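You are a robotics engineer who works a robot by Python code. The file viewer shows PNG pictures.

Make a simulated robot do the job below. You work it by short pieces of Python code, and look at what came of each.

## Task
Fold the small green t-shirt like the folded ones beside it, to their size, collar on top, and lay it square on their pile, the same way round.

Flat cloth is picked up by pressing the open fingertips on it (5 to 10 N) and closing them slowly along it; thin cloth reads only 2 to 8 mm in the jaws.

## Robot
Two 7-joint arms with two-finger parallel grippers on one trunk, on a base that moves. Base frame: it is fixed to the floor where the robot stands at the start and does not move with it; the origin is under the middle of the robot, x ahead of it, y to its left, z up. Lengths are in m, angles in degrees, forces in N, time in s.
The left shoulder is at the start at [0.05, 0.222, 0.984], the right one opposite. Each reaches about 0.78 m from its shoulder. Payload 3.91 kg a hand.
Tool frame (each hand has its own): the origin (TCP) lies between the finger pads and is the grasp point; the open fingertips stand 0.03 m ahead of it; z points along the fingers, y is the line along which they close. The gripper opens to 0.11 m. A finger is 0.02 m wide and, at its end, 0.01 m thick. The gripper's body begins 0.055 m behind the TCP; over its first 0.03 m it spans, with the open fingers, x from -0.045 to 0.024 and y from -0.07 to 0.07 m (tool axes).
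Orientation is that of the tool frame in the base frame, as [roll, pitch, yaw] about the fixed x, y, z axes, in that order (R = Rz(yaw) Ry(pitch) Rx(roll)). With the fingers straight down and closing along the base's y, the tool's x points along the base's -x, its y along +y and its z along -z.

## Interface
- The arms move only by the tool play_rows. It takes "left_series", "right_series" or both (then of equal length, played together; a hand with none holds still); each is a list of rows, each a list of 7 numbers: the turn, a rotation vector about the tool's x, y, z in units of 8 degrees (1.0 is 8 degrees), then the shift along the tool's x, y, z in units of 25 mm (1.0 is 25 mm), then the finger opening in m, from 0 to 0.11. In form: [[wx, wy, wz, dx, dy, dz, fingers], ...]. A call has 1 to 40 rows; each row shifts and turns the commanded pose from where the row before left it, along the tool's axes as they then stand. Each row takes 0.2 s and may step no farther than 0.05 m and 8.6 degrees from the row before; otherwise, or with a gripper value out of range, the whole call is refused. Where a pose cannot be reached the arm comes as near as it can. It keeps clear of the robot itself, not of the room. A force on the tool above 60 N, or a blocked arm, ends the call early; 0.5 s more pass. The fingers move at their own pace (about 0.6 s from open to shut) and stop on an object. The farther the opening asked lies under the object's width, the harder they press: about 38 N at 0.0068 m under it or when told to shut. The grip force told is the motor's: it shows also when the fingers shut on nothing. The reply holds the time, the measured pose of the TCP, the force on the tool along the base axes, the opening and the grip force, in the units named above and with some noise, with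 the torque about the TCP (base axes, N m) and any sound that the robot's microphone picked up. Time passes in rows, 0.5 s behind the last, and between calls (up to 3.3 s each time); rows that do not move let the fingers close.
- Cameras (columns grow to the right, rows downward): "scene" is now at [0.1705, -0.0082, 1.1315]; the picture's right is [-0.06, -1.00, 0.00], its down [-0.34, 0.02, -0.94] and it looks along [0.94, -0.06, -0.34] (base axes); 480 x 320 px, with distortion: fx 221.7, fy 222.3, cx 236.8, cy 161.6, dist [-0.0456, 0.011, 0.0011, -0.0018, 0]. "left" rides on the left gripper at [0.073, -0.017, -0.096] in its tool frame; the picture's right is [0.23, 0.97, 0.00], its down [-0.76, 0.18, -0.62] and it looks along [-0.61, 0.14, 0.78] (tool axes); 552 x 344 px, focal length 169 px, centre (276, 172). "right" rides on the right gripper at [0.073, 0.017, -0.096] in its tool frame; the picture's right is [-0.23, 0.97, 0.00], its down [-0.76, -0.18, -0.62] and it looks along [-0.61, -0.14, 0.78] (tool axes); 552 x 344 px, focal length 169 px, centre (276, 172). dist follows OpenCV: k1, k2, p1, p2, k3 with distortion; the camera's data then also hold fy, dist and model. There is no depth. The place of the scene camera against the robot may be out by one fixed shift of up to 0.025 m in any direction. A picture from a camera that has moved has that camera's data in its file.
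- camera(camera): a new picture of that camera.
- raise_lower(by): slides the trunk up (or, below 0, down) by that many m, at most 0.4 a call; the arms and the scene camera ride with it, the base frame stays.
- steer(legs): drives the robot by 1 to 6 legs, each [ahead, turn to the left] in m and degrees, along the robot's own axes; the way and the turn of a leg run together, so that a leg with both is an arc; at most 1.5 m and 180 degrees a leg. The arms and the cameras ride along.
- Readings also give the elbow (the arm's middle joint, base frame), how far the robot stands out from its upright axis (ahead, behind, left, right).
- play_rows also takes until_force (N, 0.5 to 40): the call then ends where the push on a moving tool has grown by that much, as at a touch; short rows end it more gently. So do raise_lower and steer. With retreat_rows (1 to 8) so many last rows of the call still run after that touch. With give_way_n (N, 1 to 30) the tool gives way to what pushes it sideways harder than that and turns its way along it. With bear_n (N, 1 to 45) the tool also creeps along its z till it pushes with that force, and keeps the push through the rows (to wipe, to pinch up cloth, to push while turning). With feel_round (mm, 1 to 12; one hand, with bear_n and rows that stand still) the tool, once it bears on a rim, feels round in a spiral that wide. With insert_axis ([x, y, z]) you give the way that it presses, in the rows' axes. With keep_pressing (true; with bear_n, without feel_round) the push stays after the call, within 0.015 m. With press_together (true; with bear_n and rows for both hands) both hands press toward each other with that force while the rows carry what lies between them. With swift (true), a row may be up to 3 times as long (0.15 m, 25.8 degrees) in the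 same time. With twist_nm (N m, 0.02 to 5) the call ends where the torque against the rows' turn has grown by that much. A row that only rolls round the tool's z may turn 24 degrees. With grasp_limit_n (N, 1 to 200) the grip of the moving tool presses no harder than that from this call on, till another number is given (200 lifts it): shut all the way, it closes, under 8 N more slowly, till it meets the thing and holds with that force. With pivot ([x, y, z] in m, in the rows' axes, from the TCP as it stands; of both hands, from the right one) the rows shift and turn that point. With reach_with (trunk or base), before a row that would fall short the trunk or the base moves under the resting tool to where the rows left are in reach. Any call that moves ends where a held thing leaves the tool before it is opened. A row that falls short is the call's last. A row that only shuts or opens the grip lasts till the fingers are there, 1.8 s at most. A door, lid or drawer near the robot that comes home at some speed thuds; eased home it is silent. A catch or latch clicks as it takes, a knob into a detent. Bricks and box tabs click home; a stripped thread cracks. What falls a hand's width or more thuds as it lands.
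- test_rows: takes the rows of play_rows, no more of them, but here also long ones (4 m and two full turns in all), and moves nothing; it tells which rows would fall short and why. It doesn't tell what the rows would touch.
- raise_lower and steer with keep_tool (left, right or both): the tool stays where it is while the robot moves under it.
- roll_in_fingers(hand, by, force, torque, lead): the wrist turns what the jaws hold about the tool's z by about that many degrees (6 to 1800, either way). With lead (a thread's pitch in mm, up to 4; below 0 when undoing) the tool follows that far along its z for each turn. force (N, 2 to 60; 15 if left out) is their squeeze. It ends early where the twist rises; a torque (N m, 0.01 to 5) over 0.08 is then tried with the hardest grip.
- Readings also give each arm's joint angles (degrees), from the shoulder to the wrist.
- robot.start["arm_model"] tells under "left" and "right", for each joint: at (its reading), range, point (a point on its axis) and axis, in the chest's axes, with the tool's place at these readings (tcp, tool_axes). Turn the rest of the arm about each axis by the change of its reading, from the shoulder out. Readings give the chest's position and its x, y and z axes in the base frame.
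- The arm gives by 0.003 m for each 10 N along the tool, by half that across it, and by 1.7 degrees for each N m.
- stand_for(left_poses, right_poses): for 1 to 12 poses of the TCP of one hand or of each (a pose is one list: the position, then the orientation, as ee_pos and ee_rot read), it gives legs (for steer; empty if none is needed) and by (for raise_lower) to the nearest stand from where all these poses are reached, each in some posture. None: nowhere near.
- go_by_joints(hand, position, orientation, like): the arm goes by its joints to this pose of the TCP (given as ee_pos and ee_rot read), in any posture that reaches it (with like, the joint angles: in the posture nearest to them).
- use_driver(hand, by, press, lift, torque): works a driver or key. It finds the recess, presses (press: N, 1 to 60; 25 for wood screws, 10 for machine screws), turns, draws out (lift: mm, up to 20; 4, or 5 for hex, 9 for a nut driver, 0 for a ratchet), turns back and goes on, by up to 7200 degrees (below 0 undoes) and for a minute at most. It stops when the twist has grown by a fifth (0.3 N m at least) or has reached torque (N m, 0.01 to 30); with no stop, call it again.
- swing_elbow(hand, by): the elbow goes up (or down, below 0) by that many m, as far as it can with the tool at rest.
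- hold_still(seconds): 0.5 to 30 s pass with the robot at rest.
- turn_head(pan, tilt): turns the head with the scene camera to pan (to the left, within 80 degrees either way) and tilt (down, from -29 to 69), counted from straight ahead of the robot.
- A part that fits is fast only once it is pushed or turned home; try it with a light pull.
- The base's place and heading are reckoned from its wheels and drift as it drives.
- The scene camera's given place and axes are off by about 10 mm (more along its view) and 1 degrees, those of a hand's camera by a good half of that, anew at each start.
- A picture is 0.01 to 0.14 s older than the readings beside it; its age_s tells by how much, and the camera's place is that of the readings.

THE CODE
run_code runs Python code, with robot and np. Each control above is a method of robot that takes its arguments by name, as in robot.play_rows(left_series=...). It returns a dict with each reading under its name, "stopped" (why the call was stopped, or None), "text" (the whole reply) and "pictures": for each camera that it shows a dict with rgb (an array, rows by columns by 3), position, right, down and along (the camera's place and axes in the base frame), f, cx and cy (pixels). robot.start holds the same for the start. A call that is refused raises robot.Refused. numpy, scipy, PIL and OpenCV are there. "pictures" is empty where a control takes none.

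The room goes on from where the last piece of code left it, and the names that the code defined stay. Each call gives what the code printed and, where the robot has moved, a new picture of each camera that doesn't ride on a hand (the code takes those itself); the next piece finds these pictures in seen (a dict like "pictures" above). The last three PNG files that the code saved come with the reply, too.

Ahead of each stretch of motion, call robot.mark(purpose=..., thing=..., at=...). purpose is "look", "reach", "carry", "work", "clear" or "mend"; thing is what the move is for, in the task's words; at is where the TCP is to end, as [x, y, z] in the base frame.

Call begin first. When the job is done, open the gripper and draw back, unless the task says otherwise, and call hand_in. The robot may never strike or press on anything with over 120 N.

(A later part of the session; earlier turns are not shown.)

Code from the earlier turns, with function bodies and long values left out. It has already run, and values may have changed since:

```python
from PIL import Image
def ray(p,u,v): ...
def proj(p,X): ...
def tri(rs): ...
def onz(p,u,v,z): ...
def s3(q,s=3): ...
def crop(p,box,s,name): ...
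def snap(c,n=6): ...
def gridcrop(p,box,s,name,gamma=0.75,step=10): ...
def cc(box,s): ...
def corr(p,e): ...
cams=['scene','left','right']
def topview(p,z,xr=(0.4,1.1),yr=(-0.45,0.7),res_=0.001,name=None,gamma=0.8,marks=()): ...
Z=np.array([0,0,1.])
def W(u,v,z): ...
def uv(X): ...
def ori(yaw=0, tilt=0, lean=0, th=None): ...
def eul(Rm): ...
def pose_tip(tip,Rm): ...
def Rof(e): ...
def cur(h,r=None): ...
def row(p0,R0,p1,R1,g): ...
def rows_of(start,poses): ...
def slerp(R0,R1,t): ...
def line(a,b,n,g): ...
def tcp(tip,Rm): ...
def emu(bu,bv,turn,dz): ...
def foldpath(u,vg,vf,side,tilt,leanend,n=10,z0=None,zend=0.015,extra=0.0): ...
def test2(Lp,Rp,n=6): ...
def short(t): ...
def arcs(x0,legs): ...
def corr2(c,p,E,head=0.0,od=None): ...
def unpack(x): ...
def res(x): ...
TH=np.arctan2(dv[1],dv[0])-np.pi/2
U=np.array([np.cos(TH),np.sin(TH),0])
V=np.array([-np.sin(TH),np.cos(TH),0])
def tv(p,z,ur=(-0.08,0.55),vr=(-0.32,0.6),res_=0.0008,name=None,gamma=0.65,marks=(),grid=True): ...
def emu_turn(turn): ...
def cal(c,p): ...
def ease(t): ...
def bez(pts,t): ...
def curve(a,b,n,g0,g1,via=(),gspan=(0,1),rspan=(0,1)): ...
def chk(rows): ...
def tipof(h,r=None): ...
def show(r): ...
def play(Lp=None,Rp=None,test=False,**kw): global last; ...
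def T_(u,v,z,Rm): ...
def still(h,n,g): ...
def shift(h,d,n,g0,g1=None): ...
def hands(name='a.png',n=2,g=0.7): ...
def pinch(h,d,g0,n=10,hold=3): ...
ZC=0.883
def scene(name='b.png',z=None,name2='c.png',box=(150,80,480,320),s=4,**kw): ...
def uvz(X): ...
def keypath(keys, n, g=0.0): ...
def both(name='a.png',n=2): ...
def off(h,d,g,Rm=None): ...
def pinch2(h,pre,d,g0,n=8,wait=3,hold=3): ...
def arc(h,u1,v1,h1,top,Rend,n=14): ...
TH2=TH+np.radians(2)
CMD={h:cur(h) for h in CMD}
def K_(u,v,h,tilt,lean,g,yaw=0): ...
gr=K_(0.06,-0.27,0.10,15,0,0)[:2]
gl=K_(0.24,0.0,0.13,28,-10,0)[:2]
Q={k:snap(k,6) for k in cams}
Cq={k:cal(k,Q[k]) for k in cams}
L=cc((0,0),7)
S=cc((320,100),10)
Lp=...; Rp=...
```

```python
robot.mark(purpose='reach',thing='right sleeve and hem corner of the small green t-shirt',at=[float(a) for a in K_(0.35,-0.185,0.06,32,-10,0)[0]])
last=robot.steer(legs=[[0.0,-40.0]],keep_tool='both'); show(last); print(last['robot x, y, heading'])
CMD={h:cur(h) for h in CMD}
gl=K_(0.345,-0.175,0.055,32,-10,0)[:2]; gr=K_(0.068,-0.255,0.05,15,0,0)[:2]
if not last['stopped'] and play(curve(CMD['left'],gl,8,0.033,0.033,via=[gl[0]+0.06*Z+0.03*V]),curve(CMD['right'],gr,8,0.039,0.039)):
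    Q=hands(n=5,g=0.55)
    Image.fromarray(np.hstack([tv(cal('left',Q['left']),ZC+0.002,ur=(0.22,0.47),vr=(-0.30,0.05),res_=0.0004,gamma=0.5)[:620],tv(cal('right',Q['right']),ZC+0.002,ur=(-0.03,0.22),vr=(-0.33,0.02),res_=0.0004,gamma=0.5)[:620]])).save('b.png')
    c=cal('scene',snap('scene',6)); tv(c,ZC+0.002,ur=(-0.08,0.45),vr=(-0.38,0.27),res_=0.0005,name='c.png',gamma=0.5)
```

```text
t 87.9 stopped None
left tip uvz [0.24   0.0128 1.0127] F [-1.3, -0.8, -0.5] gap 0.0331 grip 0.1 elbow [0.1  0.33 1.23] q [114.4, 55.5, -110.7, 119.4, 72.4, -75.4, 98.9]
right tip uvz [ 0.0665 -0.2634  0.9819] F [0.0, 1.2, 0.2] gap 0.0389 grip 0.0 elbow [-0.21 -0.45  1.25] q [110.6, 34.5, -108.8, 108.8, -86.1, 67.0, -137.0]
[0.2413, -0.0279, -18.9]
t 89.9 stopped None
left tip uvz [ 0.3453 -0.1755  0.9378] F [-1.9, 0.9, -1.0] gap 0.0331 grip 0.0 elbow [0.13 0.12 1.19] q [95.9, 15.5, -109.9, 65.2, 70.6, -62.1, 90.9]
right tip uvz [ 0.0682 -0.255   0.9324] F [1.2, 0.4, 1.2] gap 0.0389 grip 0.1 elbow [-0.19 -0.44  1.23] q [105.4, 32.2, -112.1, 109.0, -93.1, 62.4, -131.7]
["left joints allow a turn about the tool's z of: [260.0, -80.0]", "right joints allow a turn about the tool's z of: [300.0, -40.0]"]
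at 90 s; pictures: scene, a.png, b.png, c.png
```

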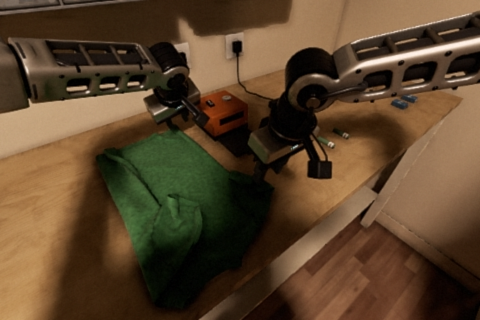

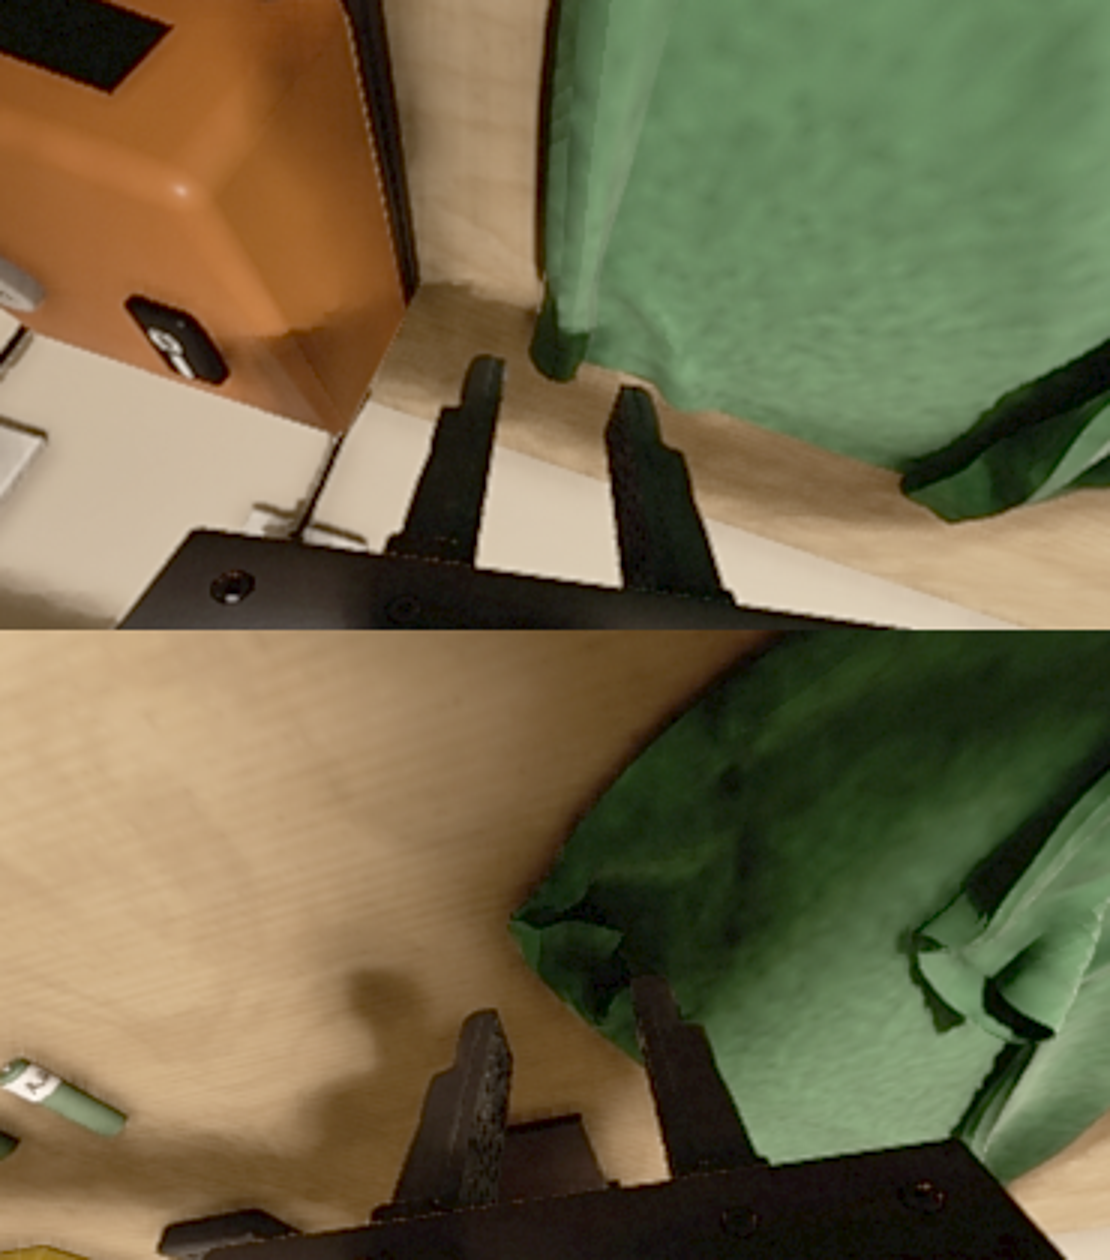

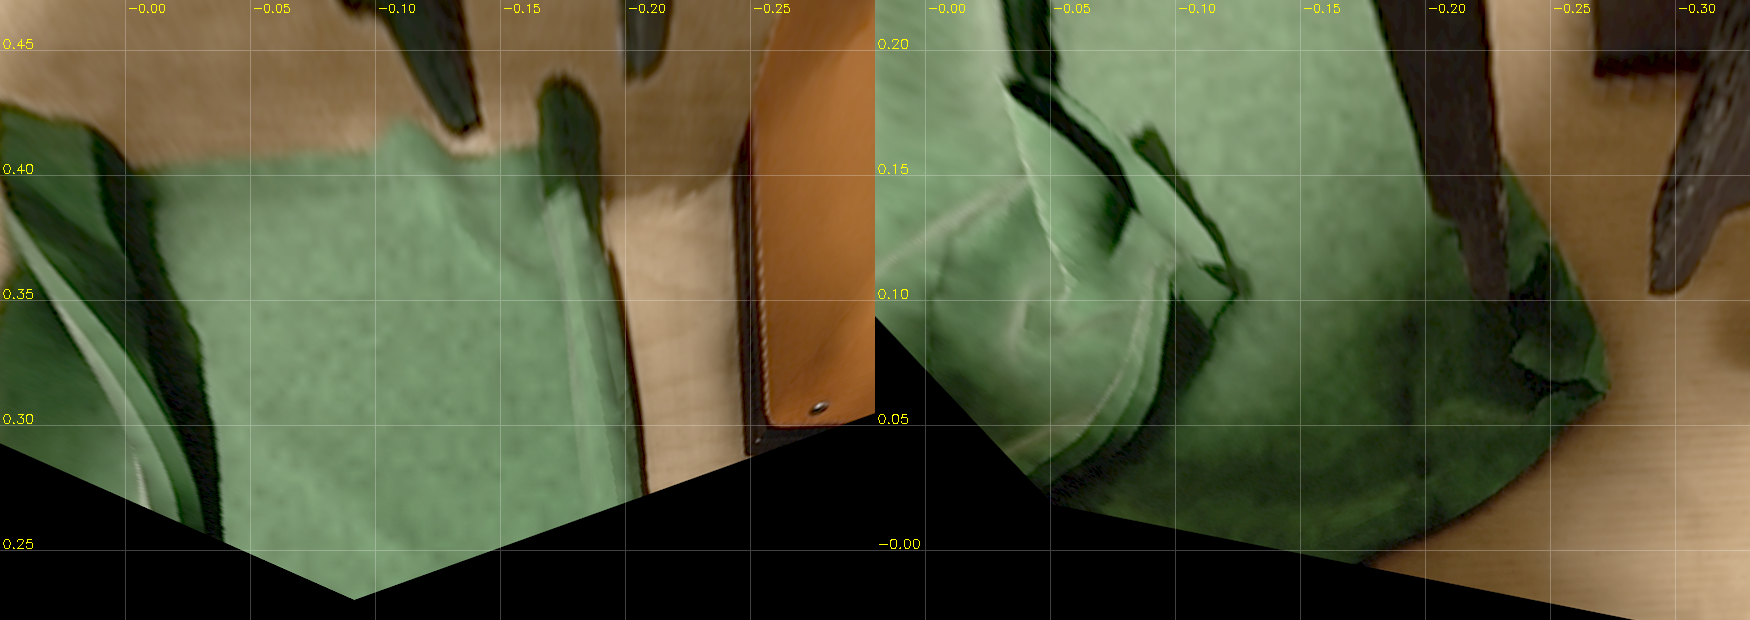

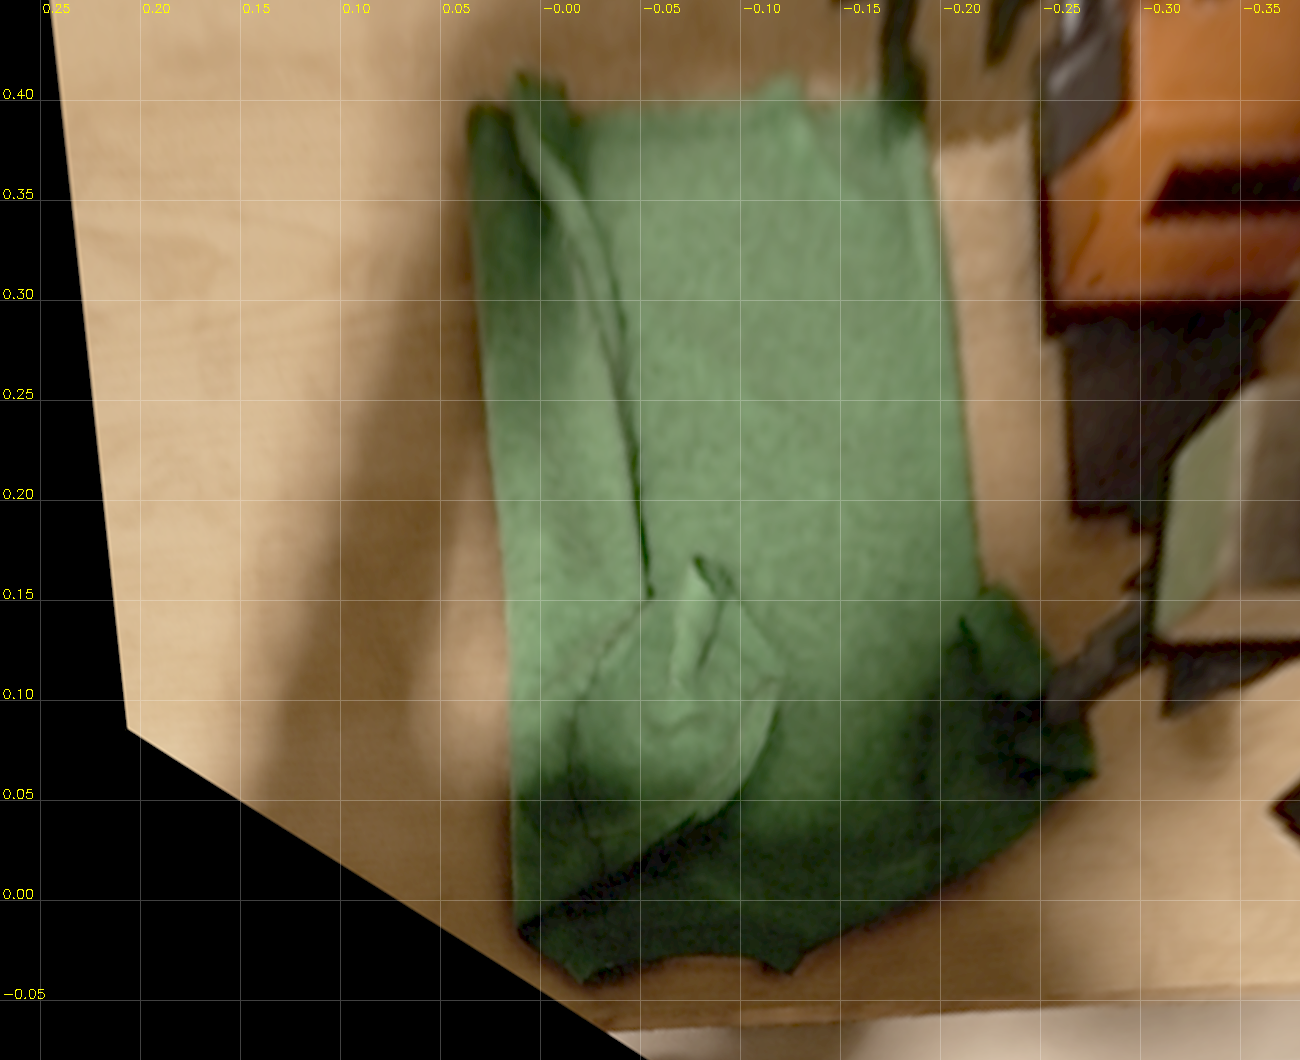

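```python
gl=K_(0.368,-0.179,0.0043+0.003+0.005,32,-8,0)[:2]; gr=K_(0.080,-0.251,0.0013+0.006,15,0,0)[:2]
robot.mark(purpose='reach',thing='right sleeve and hem corner of the small green t-shirt',at=[float(a) for a in gl[0]])
if play(curve(CMD['left'],gl,5,0.033,0.033,via=[gl[0]+0.025*Z]),curve(CMD['right'],gr,5,0.039,0.039,via=[gr[0]+0.025*Z])):
    Q=hands(n=3,g=0.55)
```

```text
t 91.4 stopped None
left tip uvz [ 0.3678 -0.1793  0.8951] F [0.5, 0.6, 1.8] gap 0.0331 grip 0.1 elbow [0.12 0.09 1.16] q [89.5, 10.2, -109.8, 52.0, 70.4, -58.8, 84.4]
right tip uvz [ 0.0802 -0.2511  0.89  ] F [-1.7, 1.3, -0.6] gap 0.0389 grip 0.1 elbow [-0.18 -0.44  1.2 ] q [100.1, 28.9, -114.1, 105.0, -98.1, 58.9, -129.8]
["left joints allow a turn about the tool's z of: [250.0, -90.0]", "right joints allow a turn about the tool's z of: [310.0, -40.0]"]
at 91 s; pictures: scene, a.png
```

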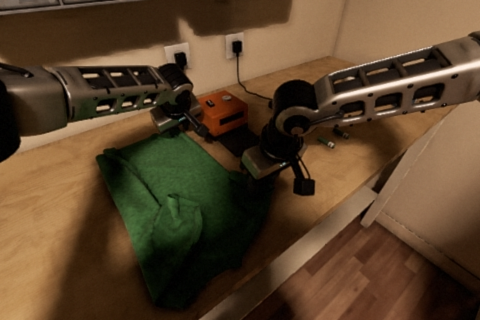

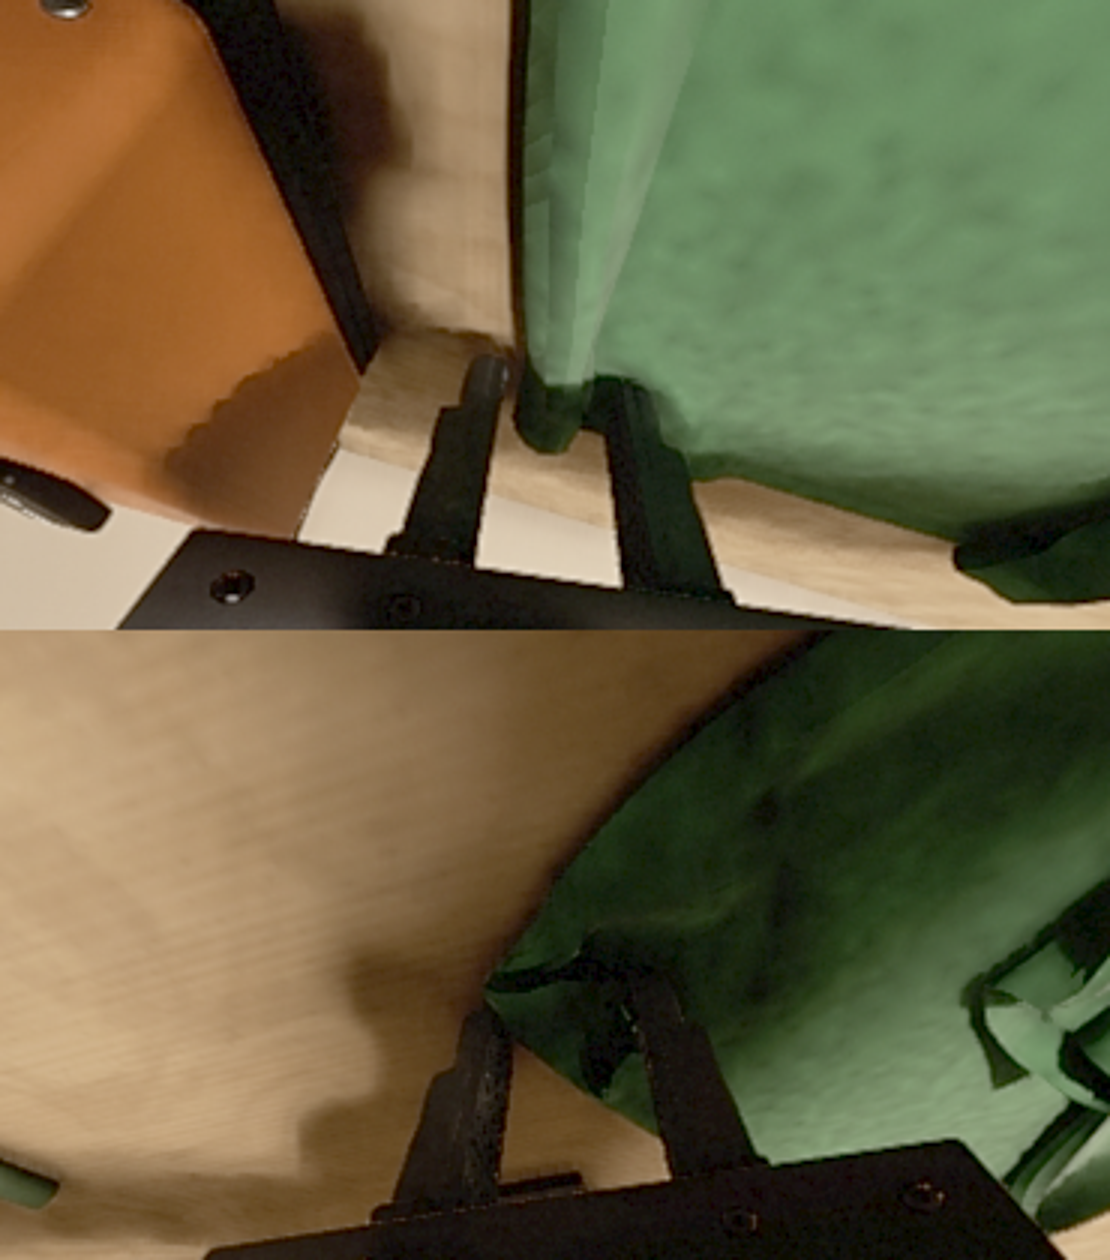

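```python
robot.mark(purpose='work',thing='pinch the right side of the small green t-shirt',at=[float(a) for a in CMD['left'][0]+0.015*V-0.006*Z])
Lp=pinch2('left',-0.006*Z,0.015*V,0.033,wait=2); Rp=pinch2('right',-0.006*Z,0.016*V,0.039,wait=2)
R0=CMD['left'][1]; R1=ori(0,32,-3,th=TH2); Lq=[]
for i,(p,Rm,g) in enumerate(Lp):
    Rn=slerp(R0,R1,np.clip((i-3)/8,0,1)); Lq.append((p+0.03*R0[:,2]-0.03*Rn[:,2],Rn,g))
play(Lq,Rp,bear_n=6)
Q=hands(n=3,g=0.55)
c=cal('scene',snap('scene',6)); tv(c,ZC+0.002,ur=(-0.08,0.45),vr=(-0.38,0.27),res_=0.0005,name='c.png',gamma=0.5);
```

```text
t 99.7 stopped None
left tip uvz [ 0.3713 -0.1649  0.8872] F [-2.4, -0.2, 7.8] gap 0.0025 grip 15.7 elbow [0.12 0.09 1.15] q [88.6, 9.1, -110.5, 49.5, 69.9, -61.5, 81.5]
right tip uvz [ 0.0816 -0.2349  0.8846] F [0.3, -2.3, 4.7] gap 0.0043 grip 11.7 elbow [-0.17 -0.43  1.2 ] q [99.0, 26.5, -113.9, 105.1, -100.2, 59.0, -126.5]
["left joints allow a turn about the tool's z of: [250.0, -90.0]", "right joints allow a turn about the tool's z of: [340.0, -40.0]"]
at 100 s; pictures: scene, a.png, c.png
```

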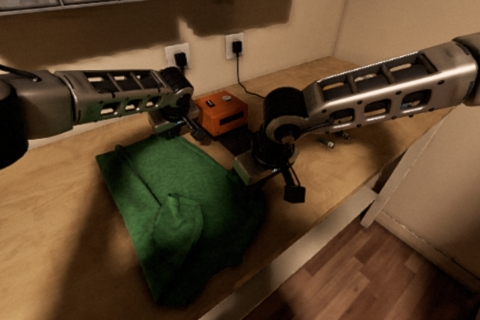

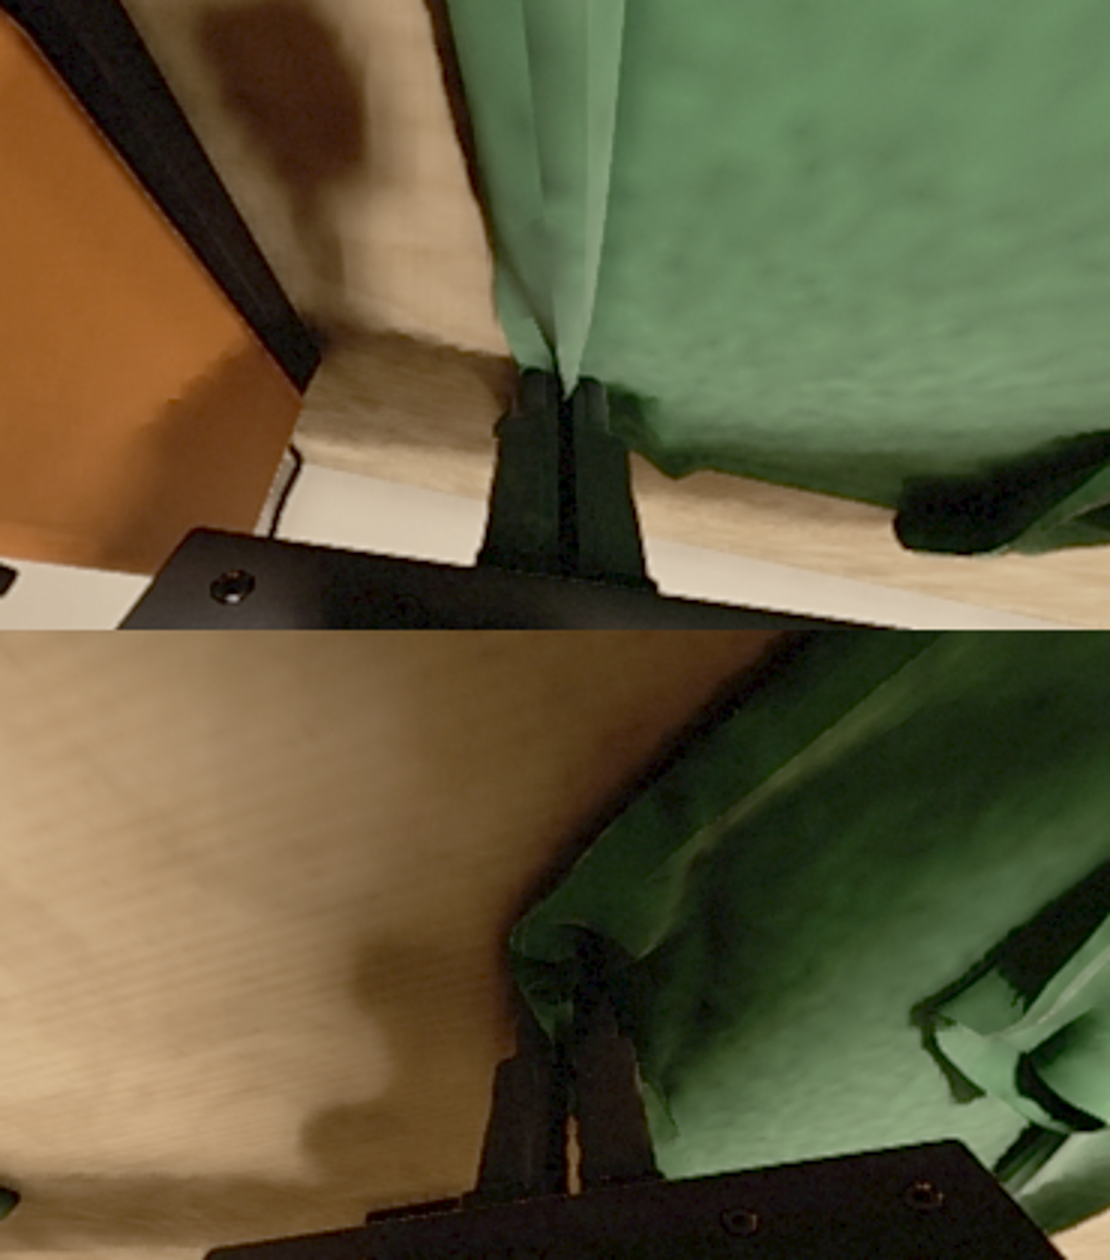

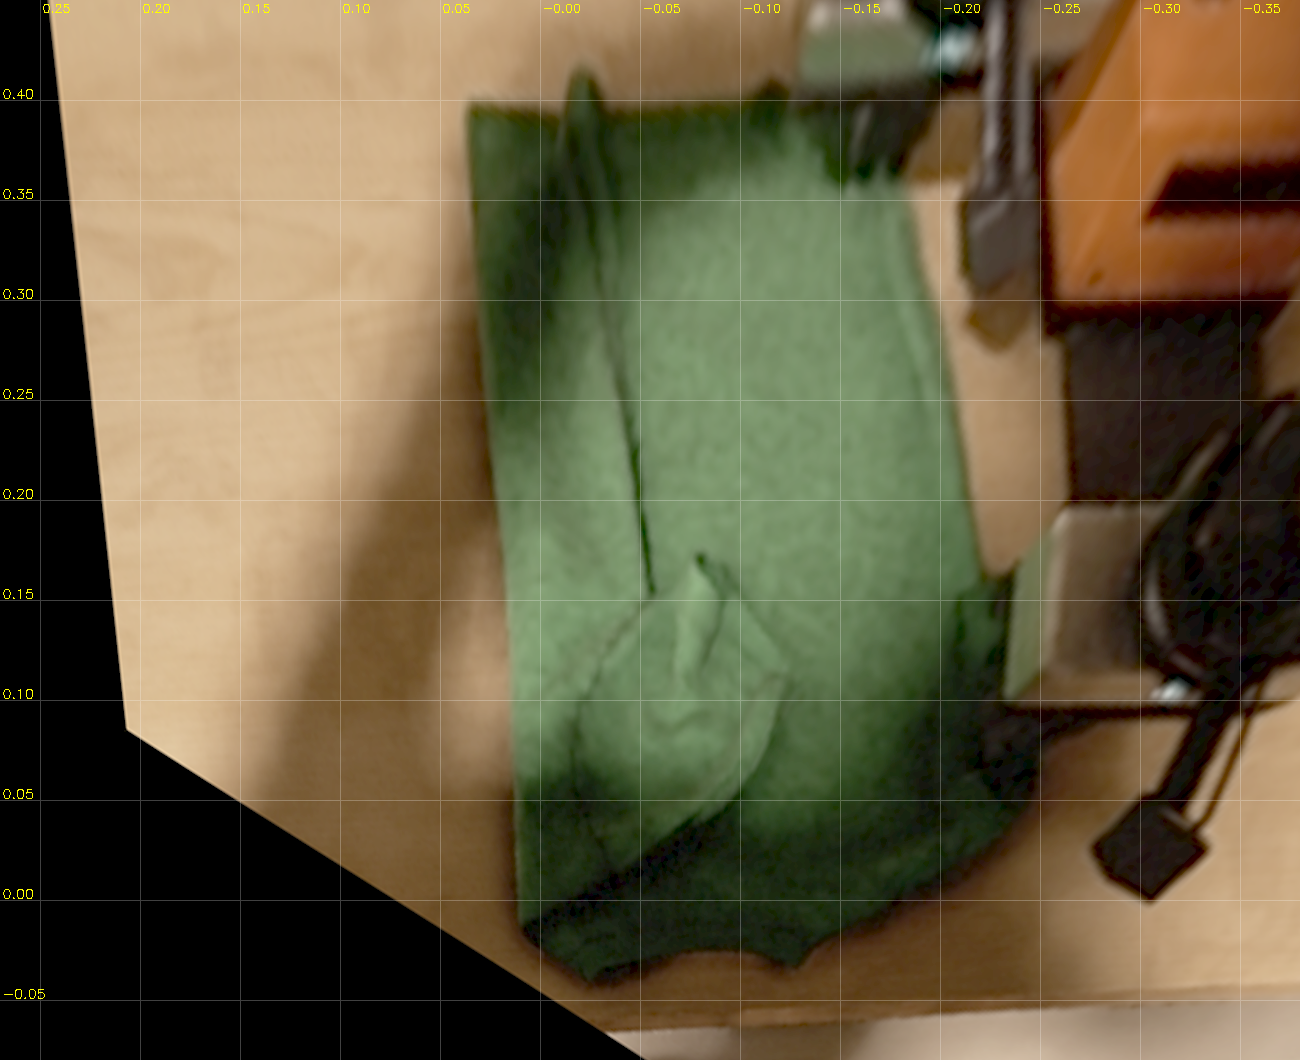

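```python
TH2=TH+np.radians(3.5)
Lp=arc('left',0.369,-0.119,0.024,0.018,ori(0,30,-45,th=TH2),n=12); Rp=arc('right',0.076,-0.102,0.026,0.052,ori(0,18,-12,th=TH2),n=12)
robot.mark(purpose='work',thing='fold the right side of the small green t-shirt in',at=[float(a) for a in Rp[-1][0]])
if play(Lp,Rp):
    Q=both(n=3)
    Image.fromarray(np.hstack([tv(cal(k,Q[k]),ZC+0.004,ur=(-0.06,0.45),vr=(-0.3,0.1),res_=0.0005,gamma=0.5) for k in Q])).save('b.png')
    c=cal('scene',snap('scene',6)); tv(c,ZC+0.002,ur=(-0.08,0.45),vr=(-0.38,0.27),res_=0.0005,name='c.png',gamma=0.5)
```

```text
t 102.6 stopped None
left tip uvz [ 0.3693 -0.119   0.9029] F [-2.5, 1.5, 0.9] gap 0.0025 grip 15.9 elbow [0.13 0.26 1.12] q [81.5, 42.5, -100.8, 83.0, 48.1, -28.1, 111.2]
right tip uvz [ 0.075  -0.1019  0.9044] F [-0.1, -1.7, -0.5] gap 0.0043 grip 10.8 elbow [-0.09 -0.31  1.22] q [103.1, -1.1, -111.5, 104.3, -103.4, 72.5, -103.7]
["left joints allow a turn about the tool's z of: [350.0, -150.0]", "right joints allow a turn about the tool's z of: [300.0, -70.0]"]
at 103 s; pictures: scene, a.png, b.png, c.png
```

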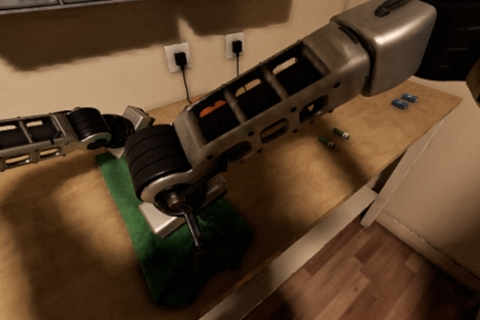

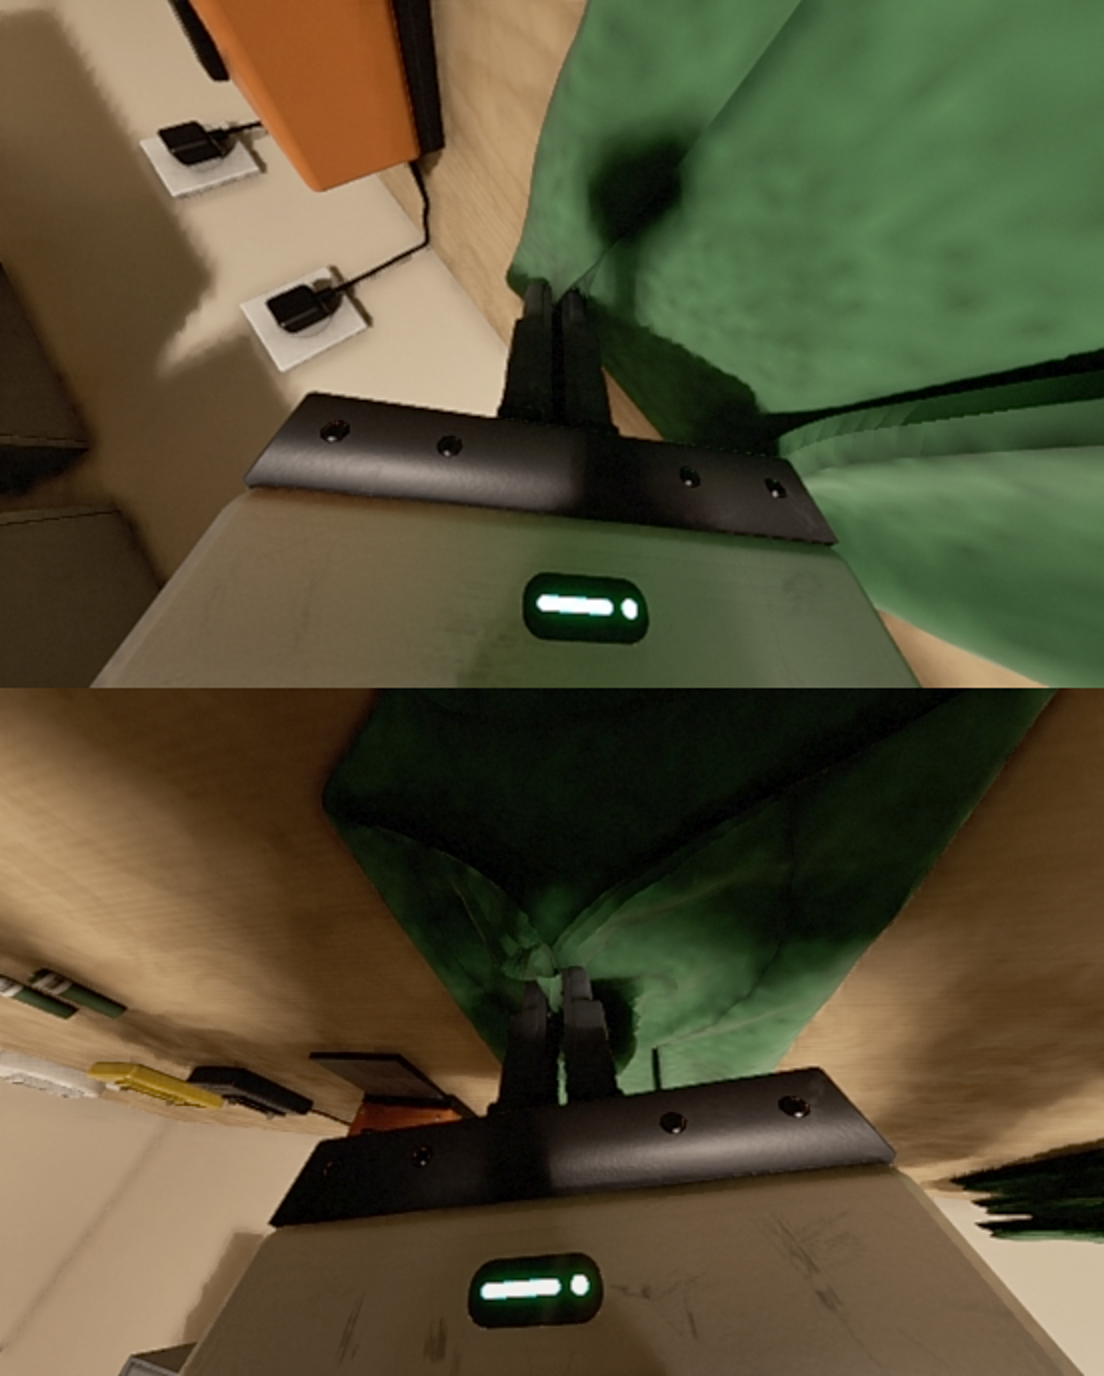

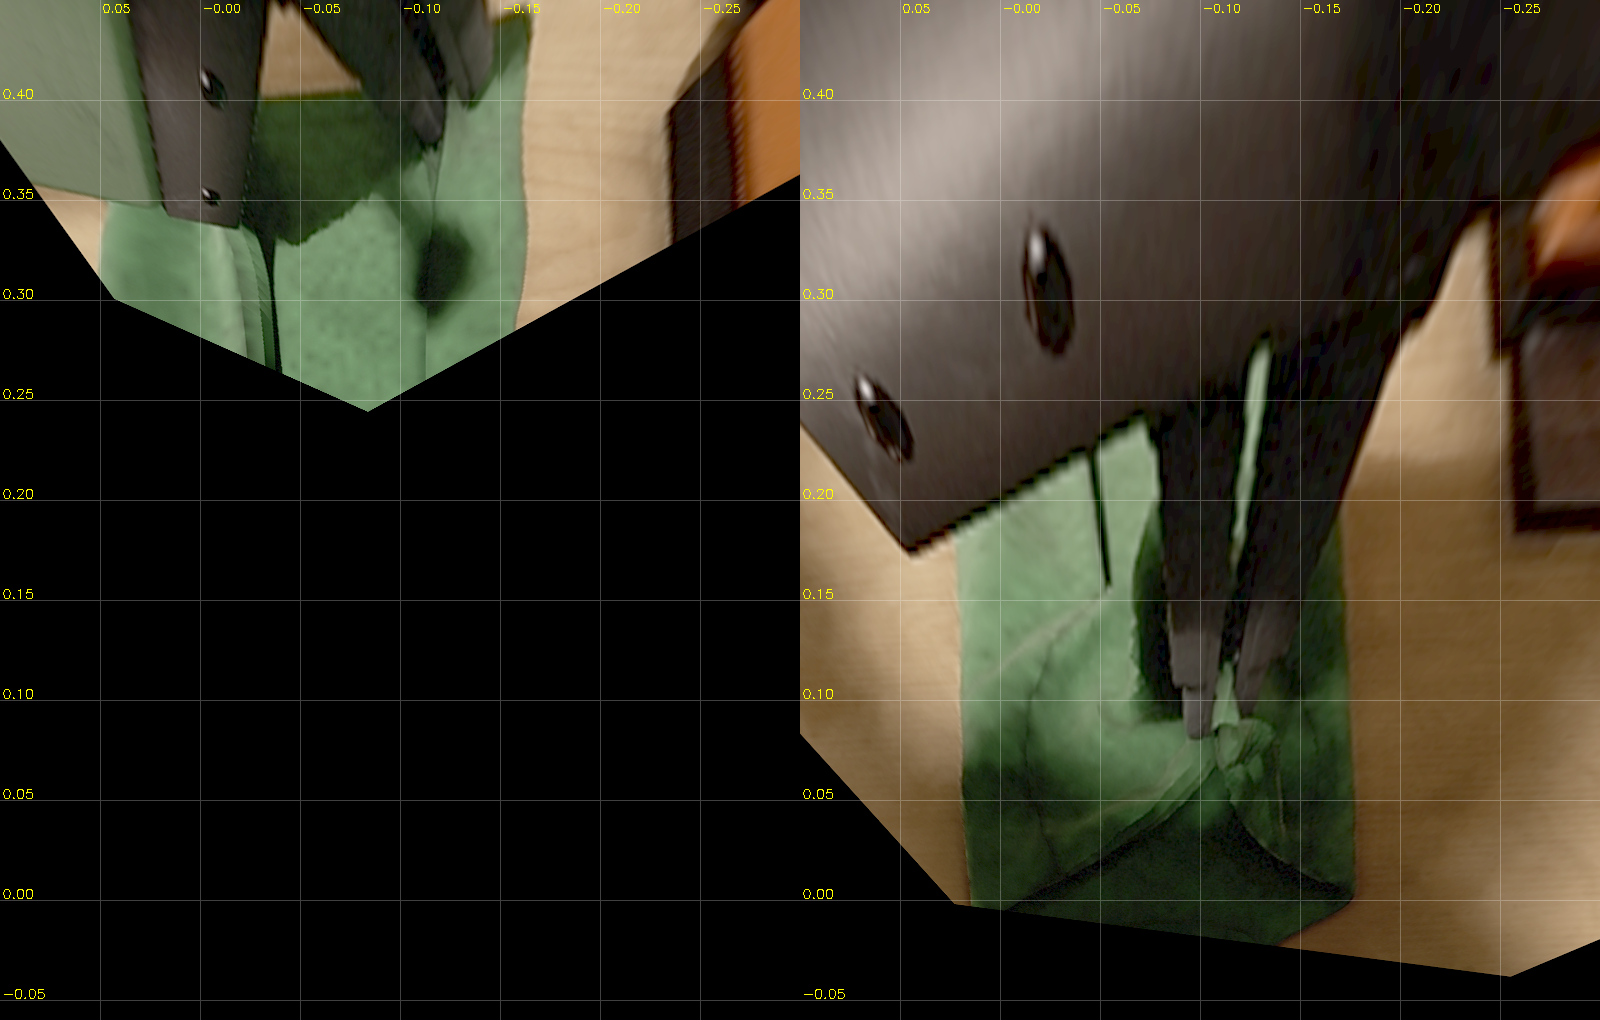

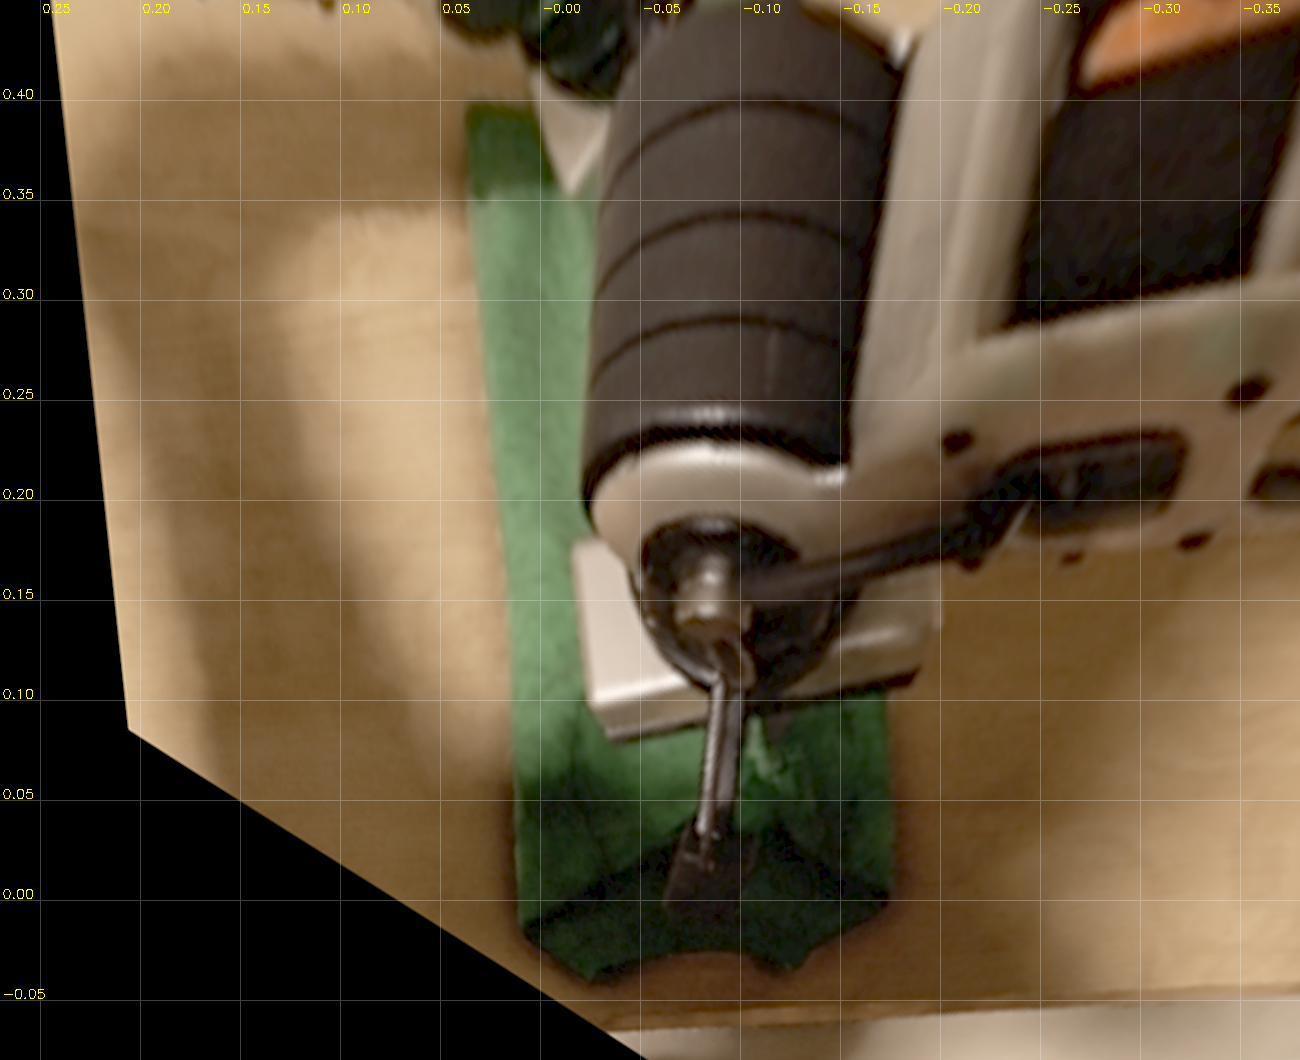

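```python
CMD={h:cur(h) for h in CMD}
robot.mark(purpose='work',thing='fold the right side of the small green t-shirt in',at=[float(a) for a in CMD['right'][0]+0.022*V])
if play(shift('left',0.013*V,3,0.0),shift('right',0.022*V-0.001*U,3,0.0)):
    Q={k:snap(k,3) for k in('left','right')}
    Image.fromarray(np.hstack([tv(cal(k,Q[k]),ZC+0.006,ur=(-0.06,0.45),vr=(-0.3,0.1),res_=0.0005,gamma=0.5) for k in Q])).save('b.png')
    c=cal('scene',snap('scene',6)); tv(c,ZC+0.002,ur=(-0.08,0.45),vr=(-0.3,0.1),res_=0.0005,name='c.png',gamma=0.5)
```

```text
t 103.6 stopped None
left tip uvz [ 0.3697 -0.105   0.9034] F [-1.7, -0.2, 1.6] gap 0.0025 grip 15.5 elbow [0.13 0.27 1.13] q [81.5, 44.8, -100.9, 84.7, 48.4, -27.7, 110.4]
right tip uvz [ 0.0743 -0.0795  0.9045] F [0.1, 0.9, 0.8] gap 0.0043 grip 10.2 elbow [-0.08 -0.29  1.22] q [102.7, -4.8, -110.5, 102.2, -102.8, 73.6, -102.2]
["left joints allow a turn about the tool's z of: [350.0, -150.0]", "right joints allow a turn about the tool's z of: [300.0, -70.0]"]
at 104 s; pictures: scene, b.png, c.png
```

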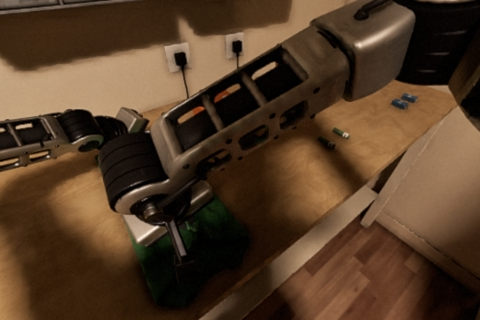

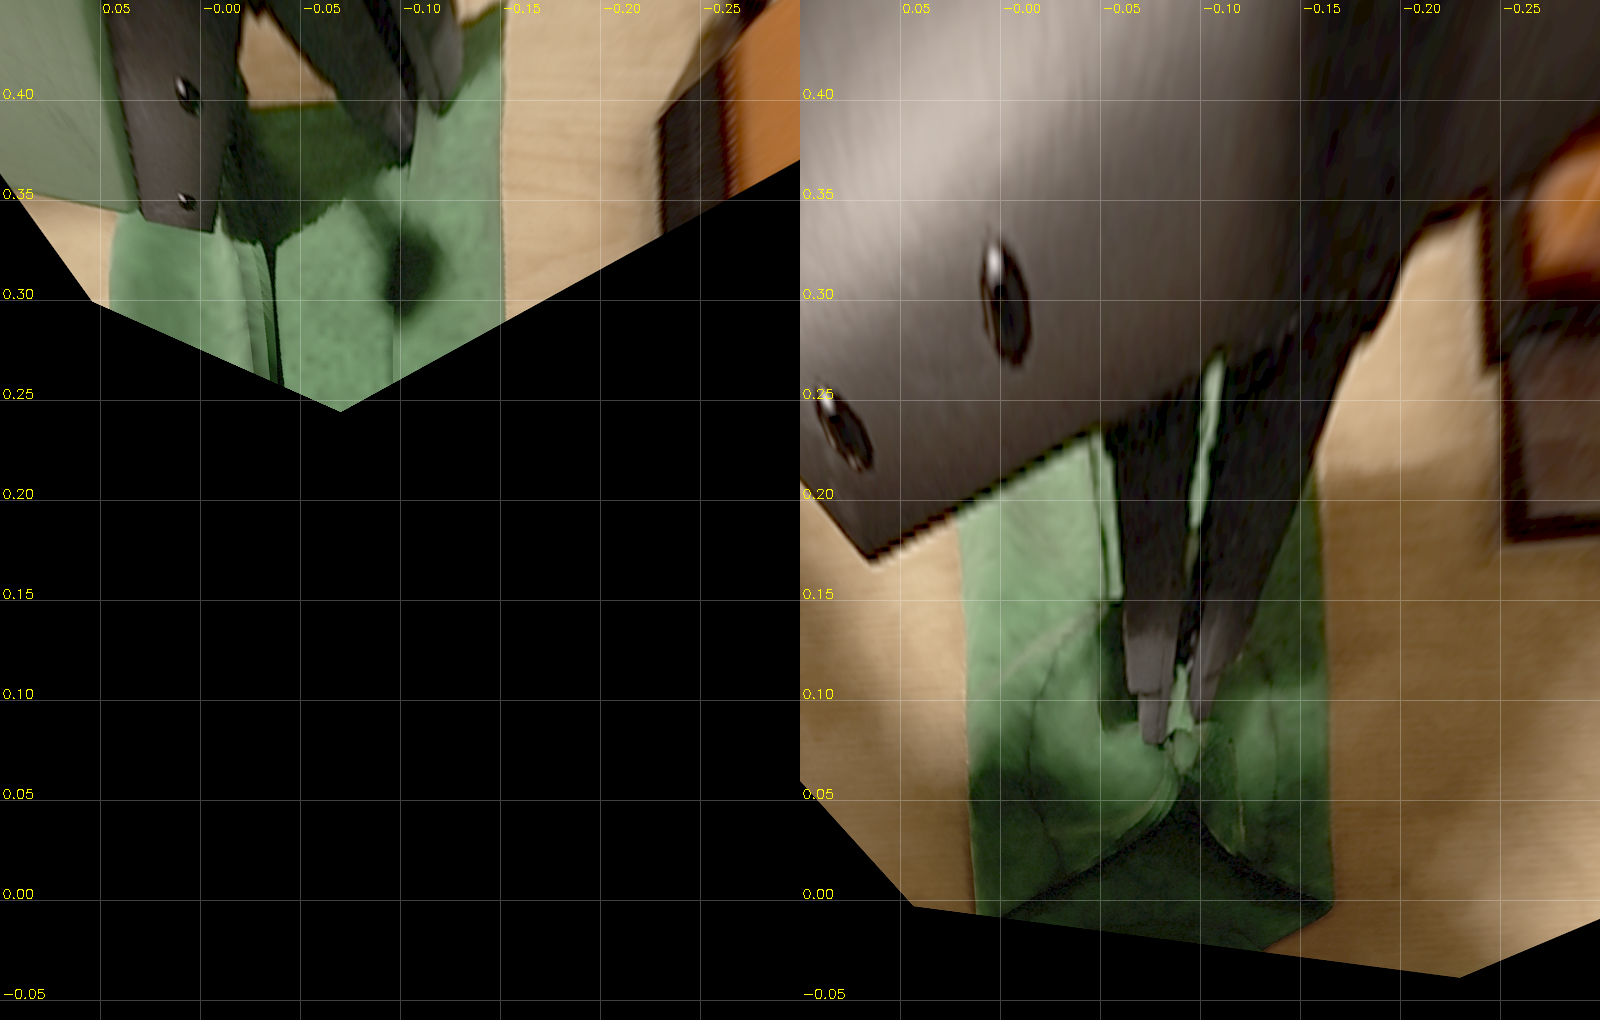

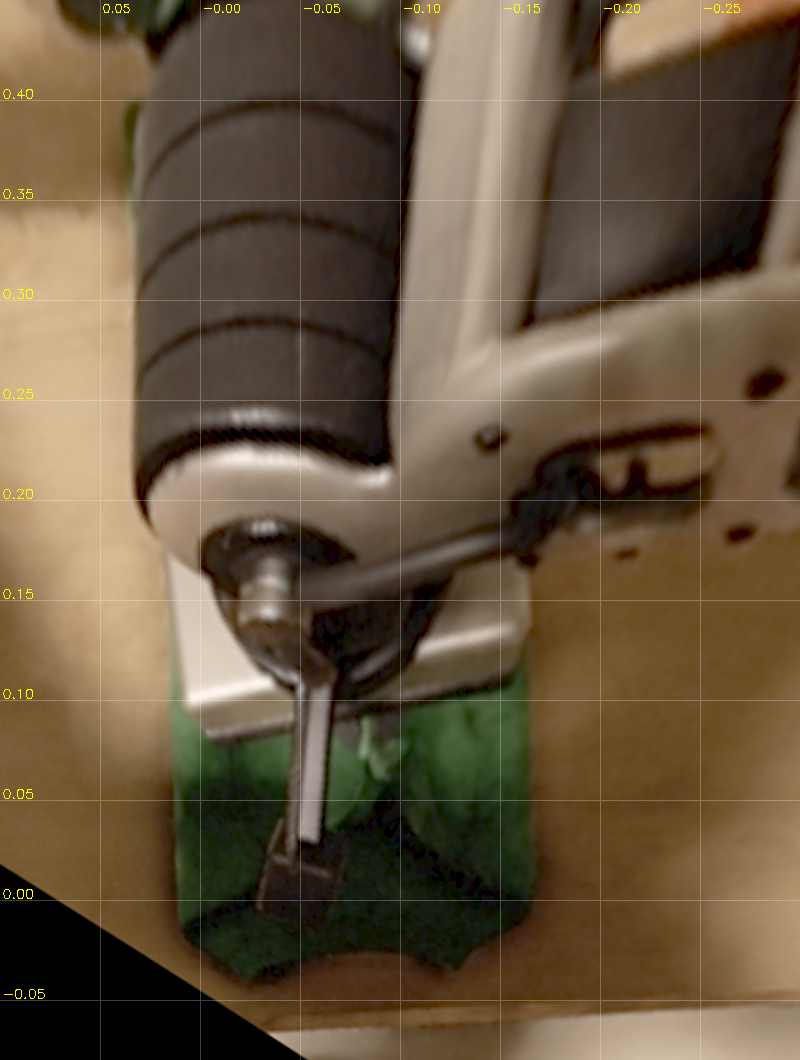

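```python
Lp=[K_(0.370,-0.104,0.021,30,-39,0.012),K_(0.370,-0.101,0.021,30,-32,0.02),K_(0.370,-0.092,0.020,30,-25,0.02),K_(0.369,-0.078,0.018,30,-18,0.02),K_(0.368,-0.063,0.018,30,-11,0.02),K_(0.367,-0.052,0.024,30,-6,0.02),K_(0.362,-0.044,0.045,30,-3,0.02)]
Rp=[K_(0.074,-0.079,0.022,18,-11,0.014),K_(0.074,-0.078,0.022,18,-9,0.026),K_(0.074,-0.070,0.022,18,-6,0.03),K_(0.073,-0.058,0.022,18,-3,0.03),K_(0.072,-0.045,0.023,18,0,0.03),K_(0.072,-0.036,0.032,18,2,0.03),K_(0.07,-0.04,0.058,17,3,0.03)]
gl=K_(0.06,0.07,0.11,5,-10,0,yaw=-90)[:2]; gr=K_(0.03,-0.19,0.11,5,14,0,yaw=-90)[:2]
Lp+=curve(Lp[-1],gl,17,0.02,0.03,via=[tcp(W(0.33,0.03,ZC+0.14),gl[1]),tcp(W(0.2,0.10,ZC+0.13),gl[1])])
Rp+=curve(Rp[-1],gr,17,0.03,0.03,via=[tcp(W(0.06,-0.09,ZC+0.12),gr[1]),tcp(W(0.04,-0.18,ZC+0.12),gr[1])])
robot.mark(purpose='clear',thing='right side of the small green t-shirt',at=[float(a) for a in gr[0]])
if play(Lp,Rp):
    Q=both(n=3)
    c=cal('scene',snap('scene',6)); tv(c,ZC+0.004,ur=(-0.08,0.45),vr=(-0.3,0.15),res_=0.0005,name='c.png',gamma=0.5)
```

```text
t 109.2 stopped None
left tip uvz [0.0608 0.0694 0.9935] F [-1.2, -1.4, 1.0] gap 0.0295 grip 0.0 elbow [0.06 0.39 1.22] q [119.9, 70.9, -109.1, 144.0, 96.2, -79.3, 13.0]
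right tip uvz [ 0.0309 -0.1901  0.9931] F [0.5, 2.4, -0.6] gap 0.0302 grip 0.1 elbow [-0.19 -0.44  1.23] q [104.4, 32.1, -98.9, 108.3, -72.3, 71.9, -46.3]
["left joints allow a turn about the tool's z of: [180.0, -160.0]", "right joints allow a turn about the tool's z of: [250.0, -130.0]"]
at 109 s; pictures: scene, a.png, c.png
```

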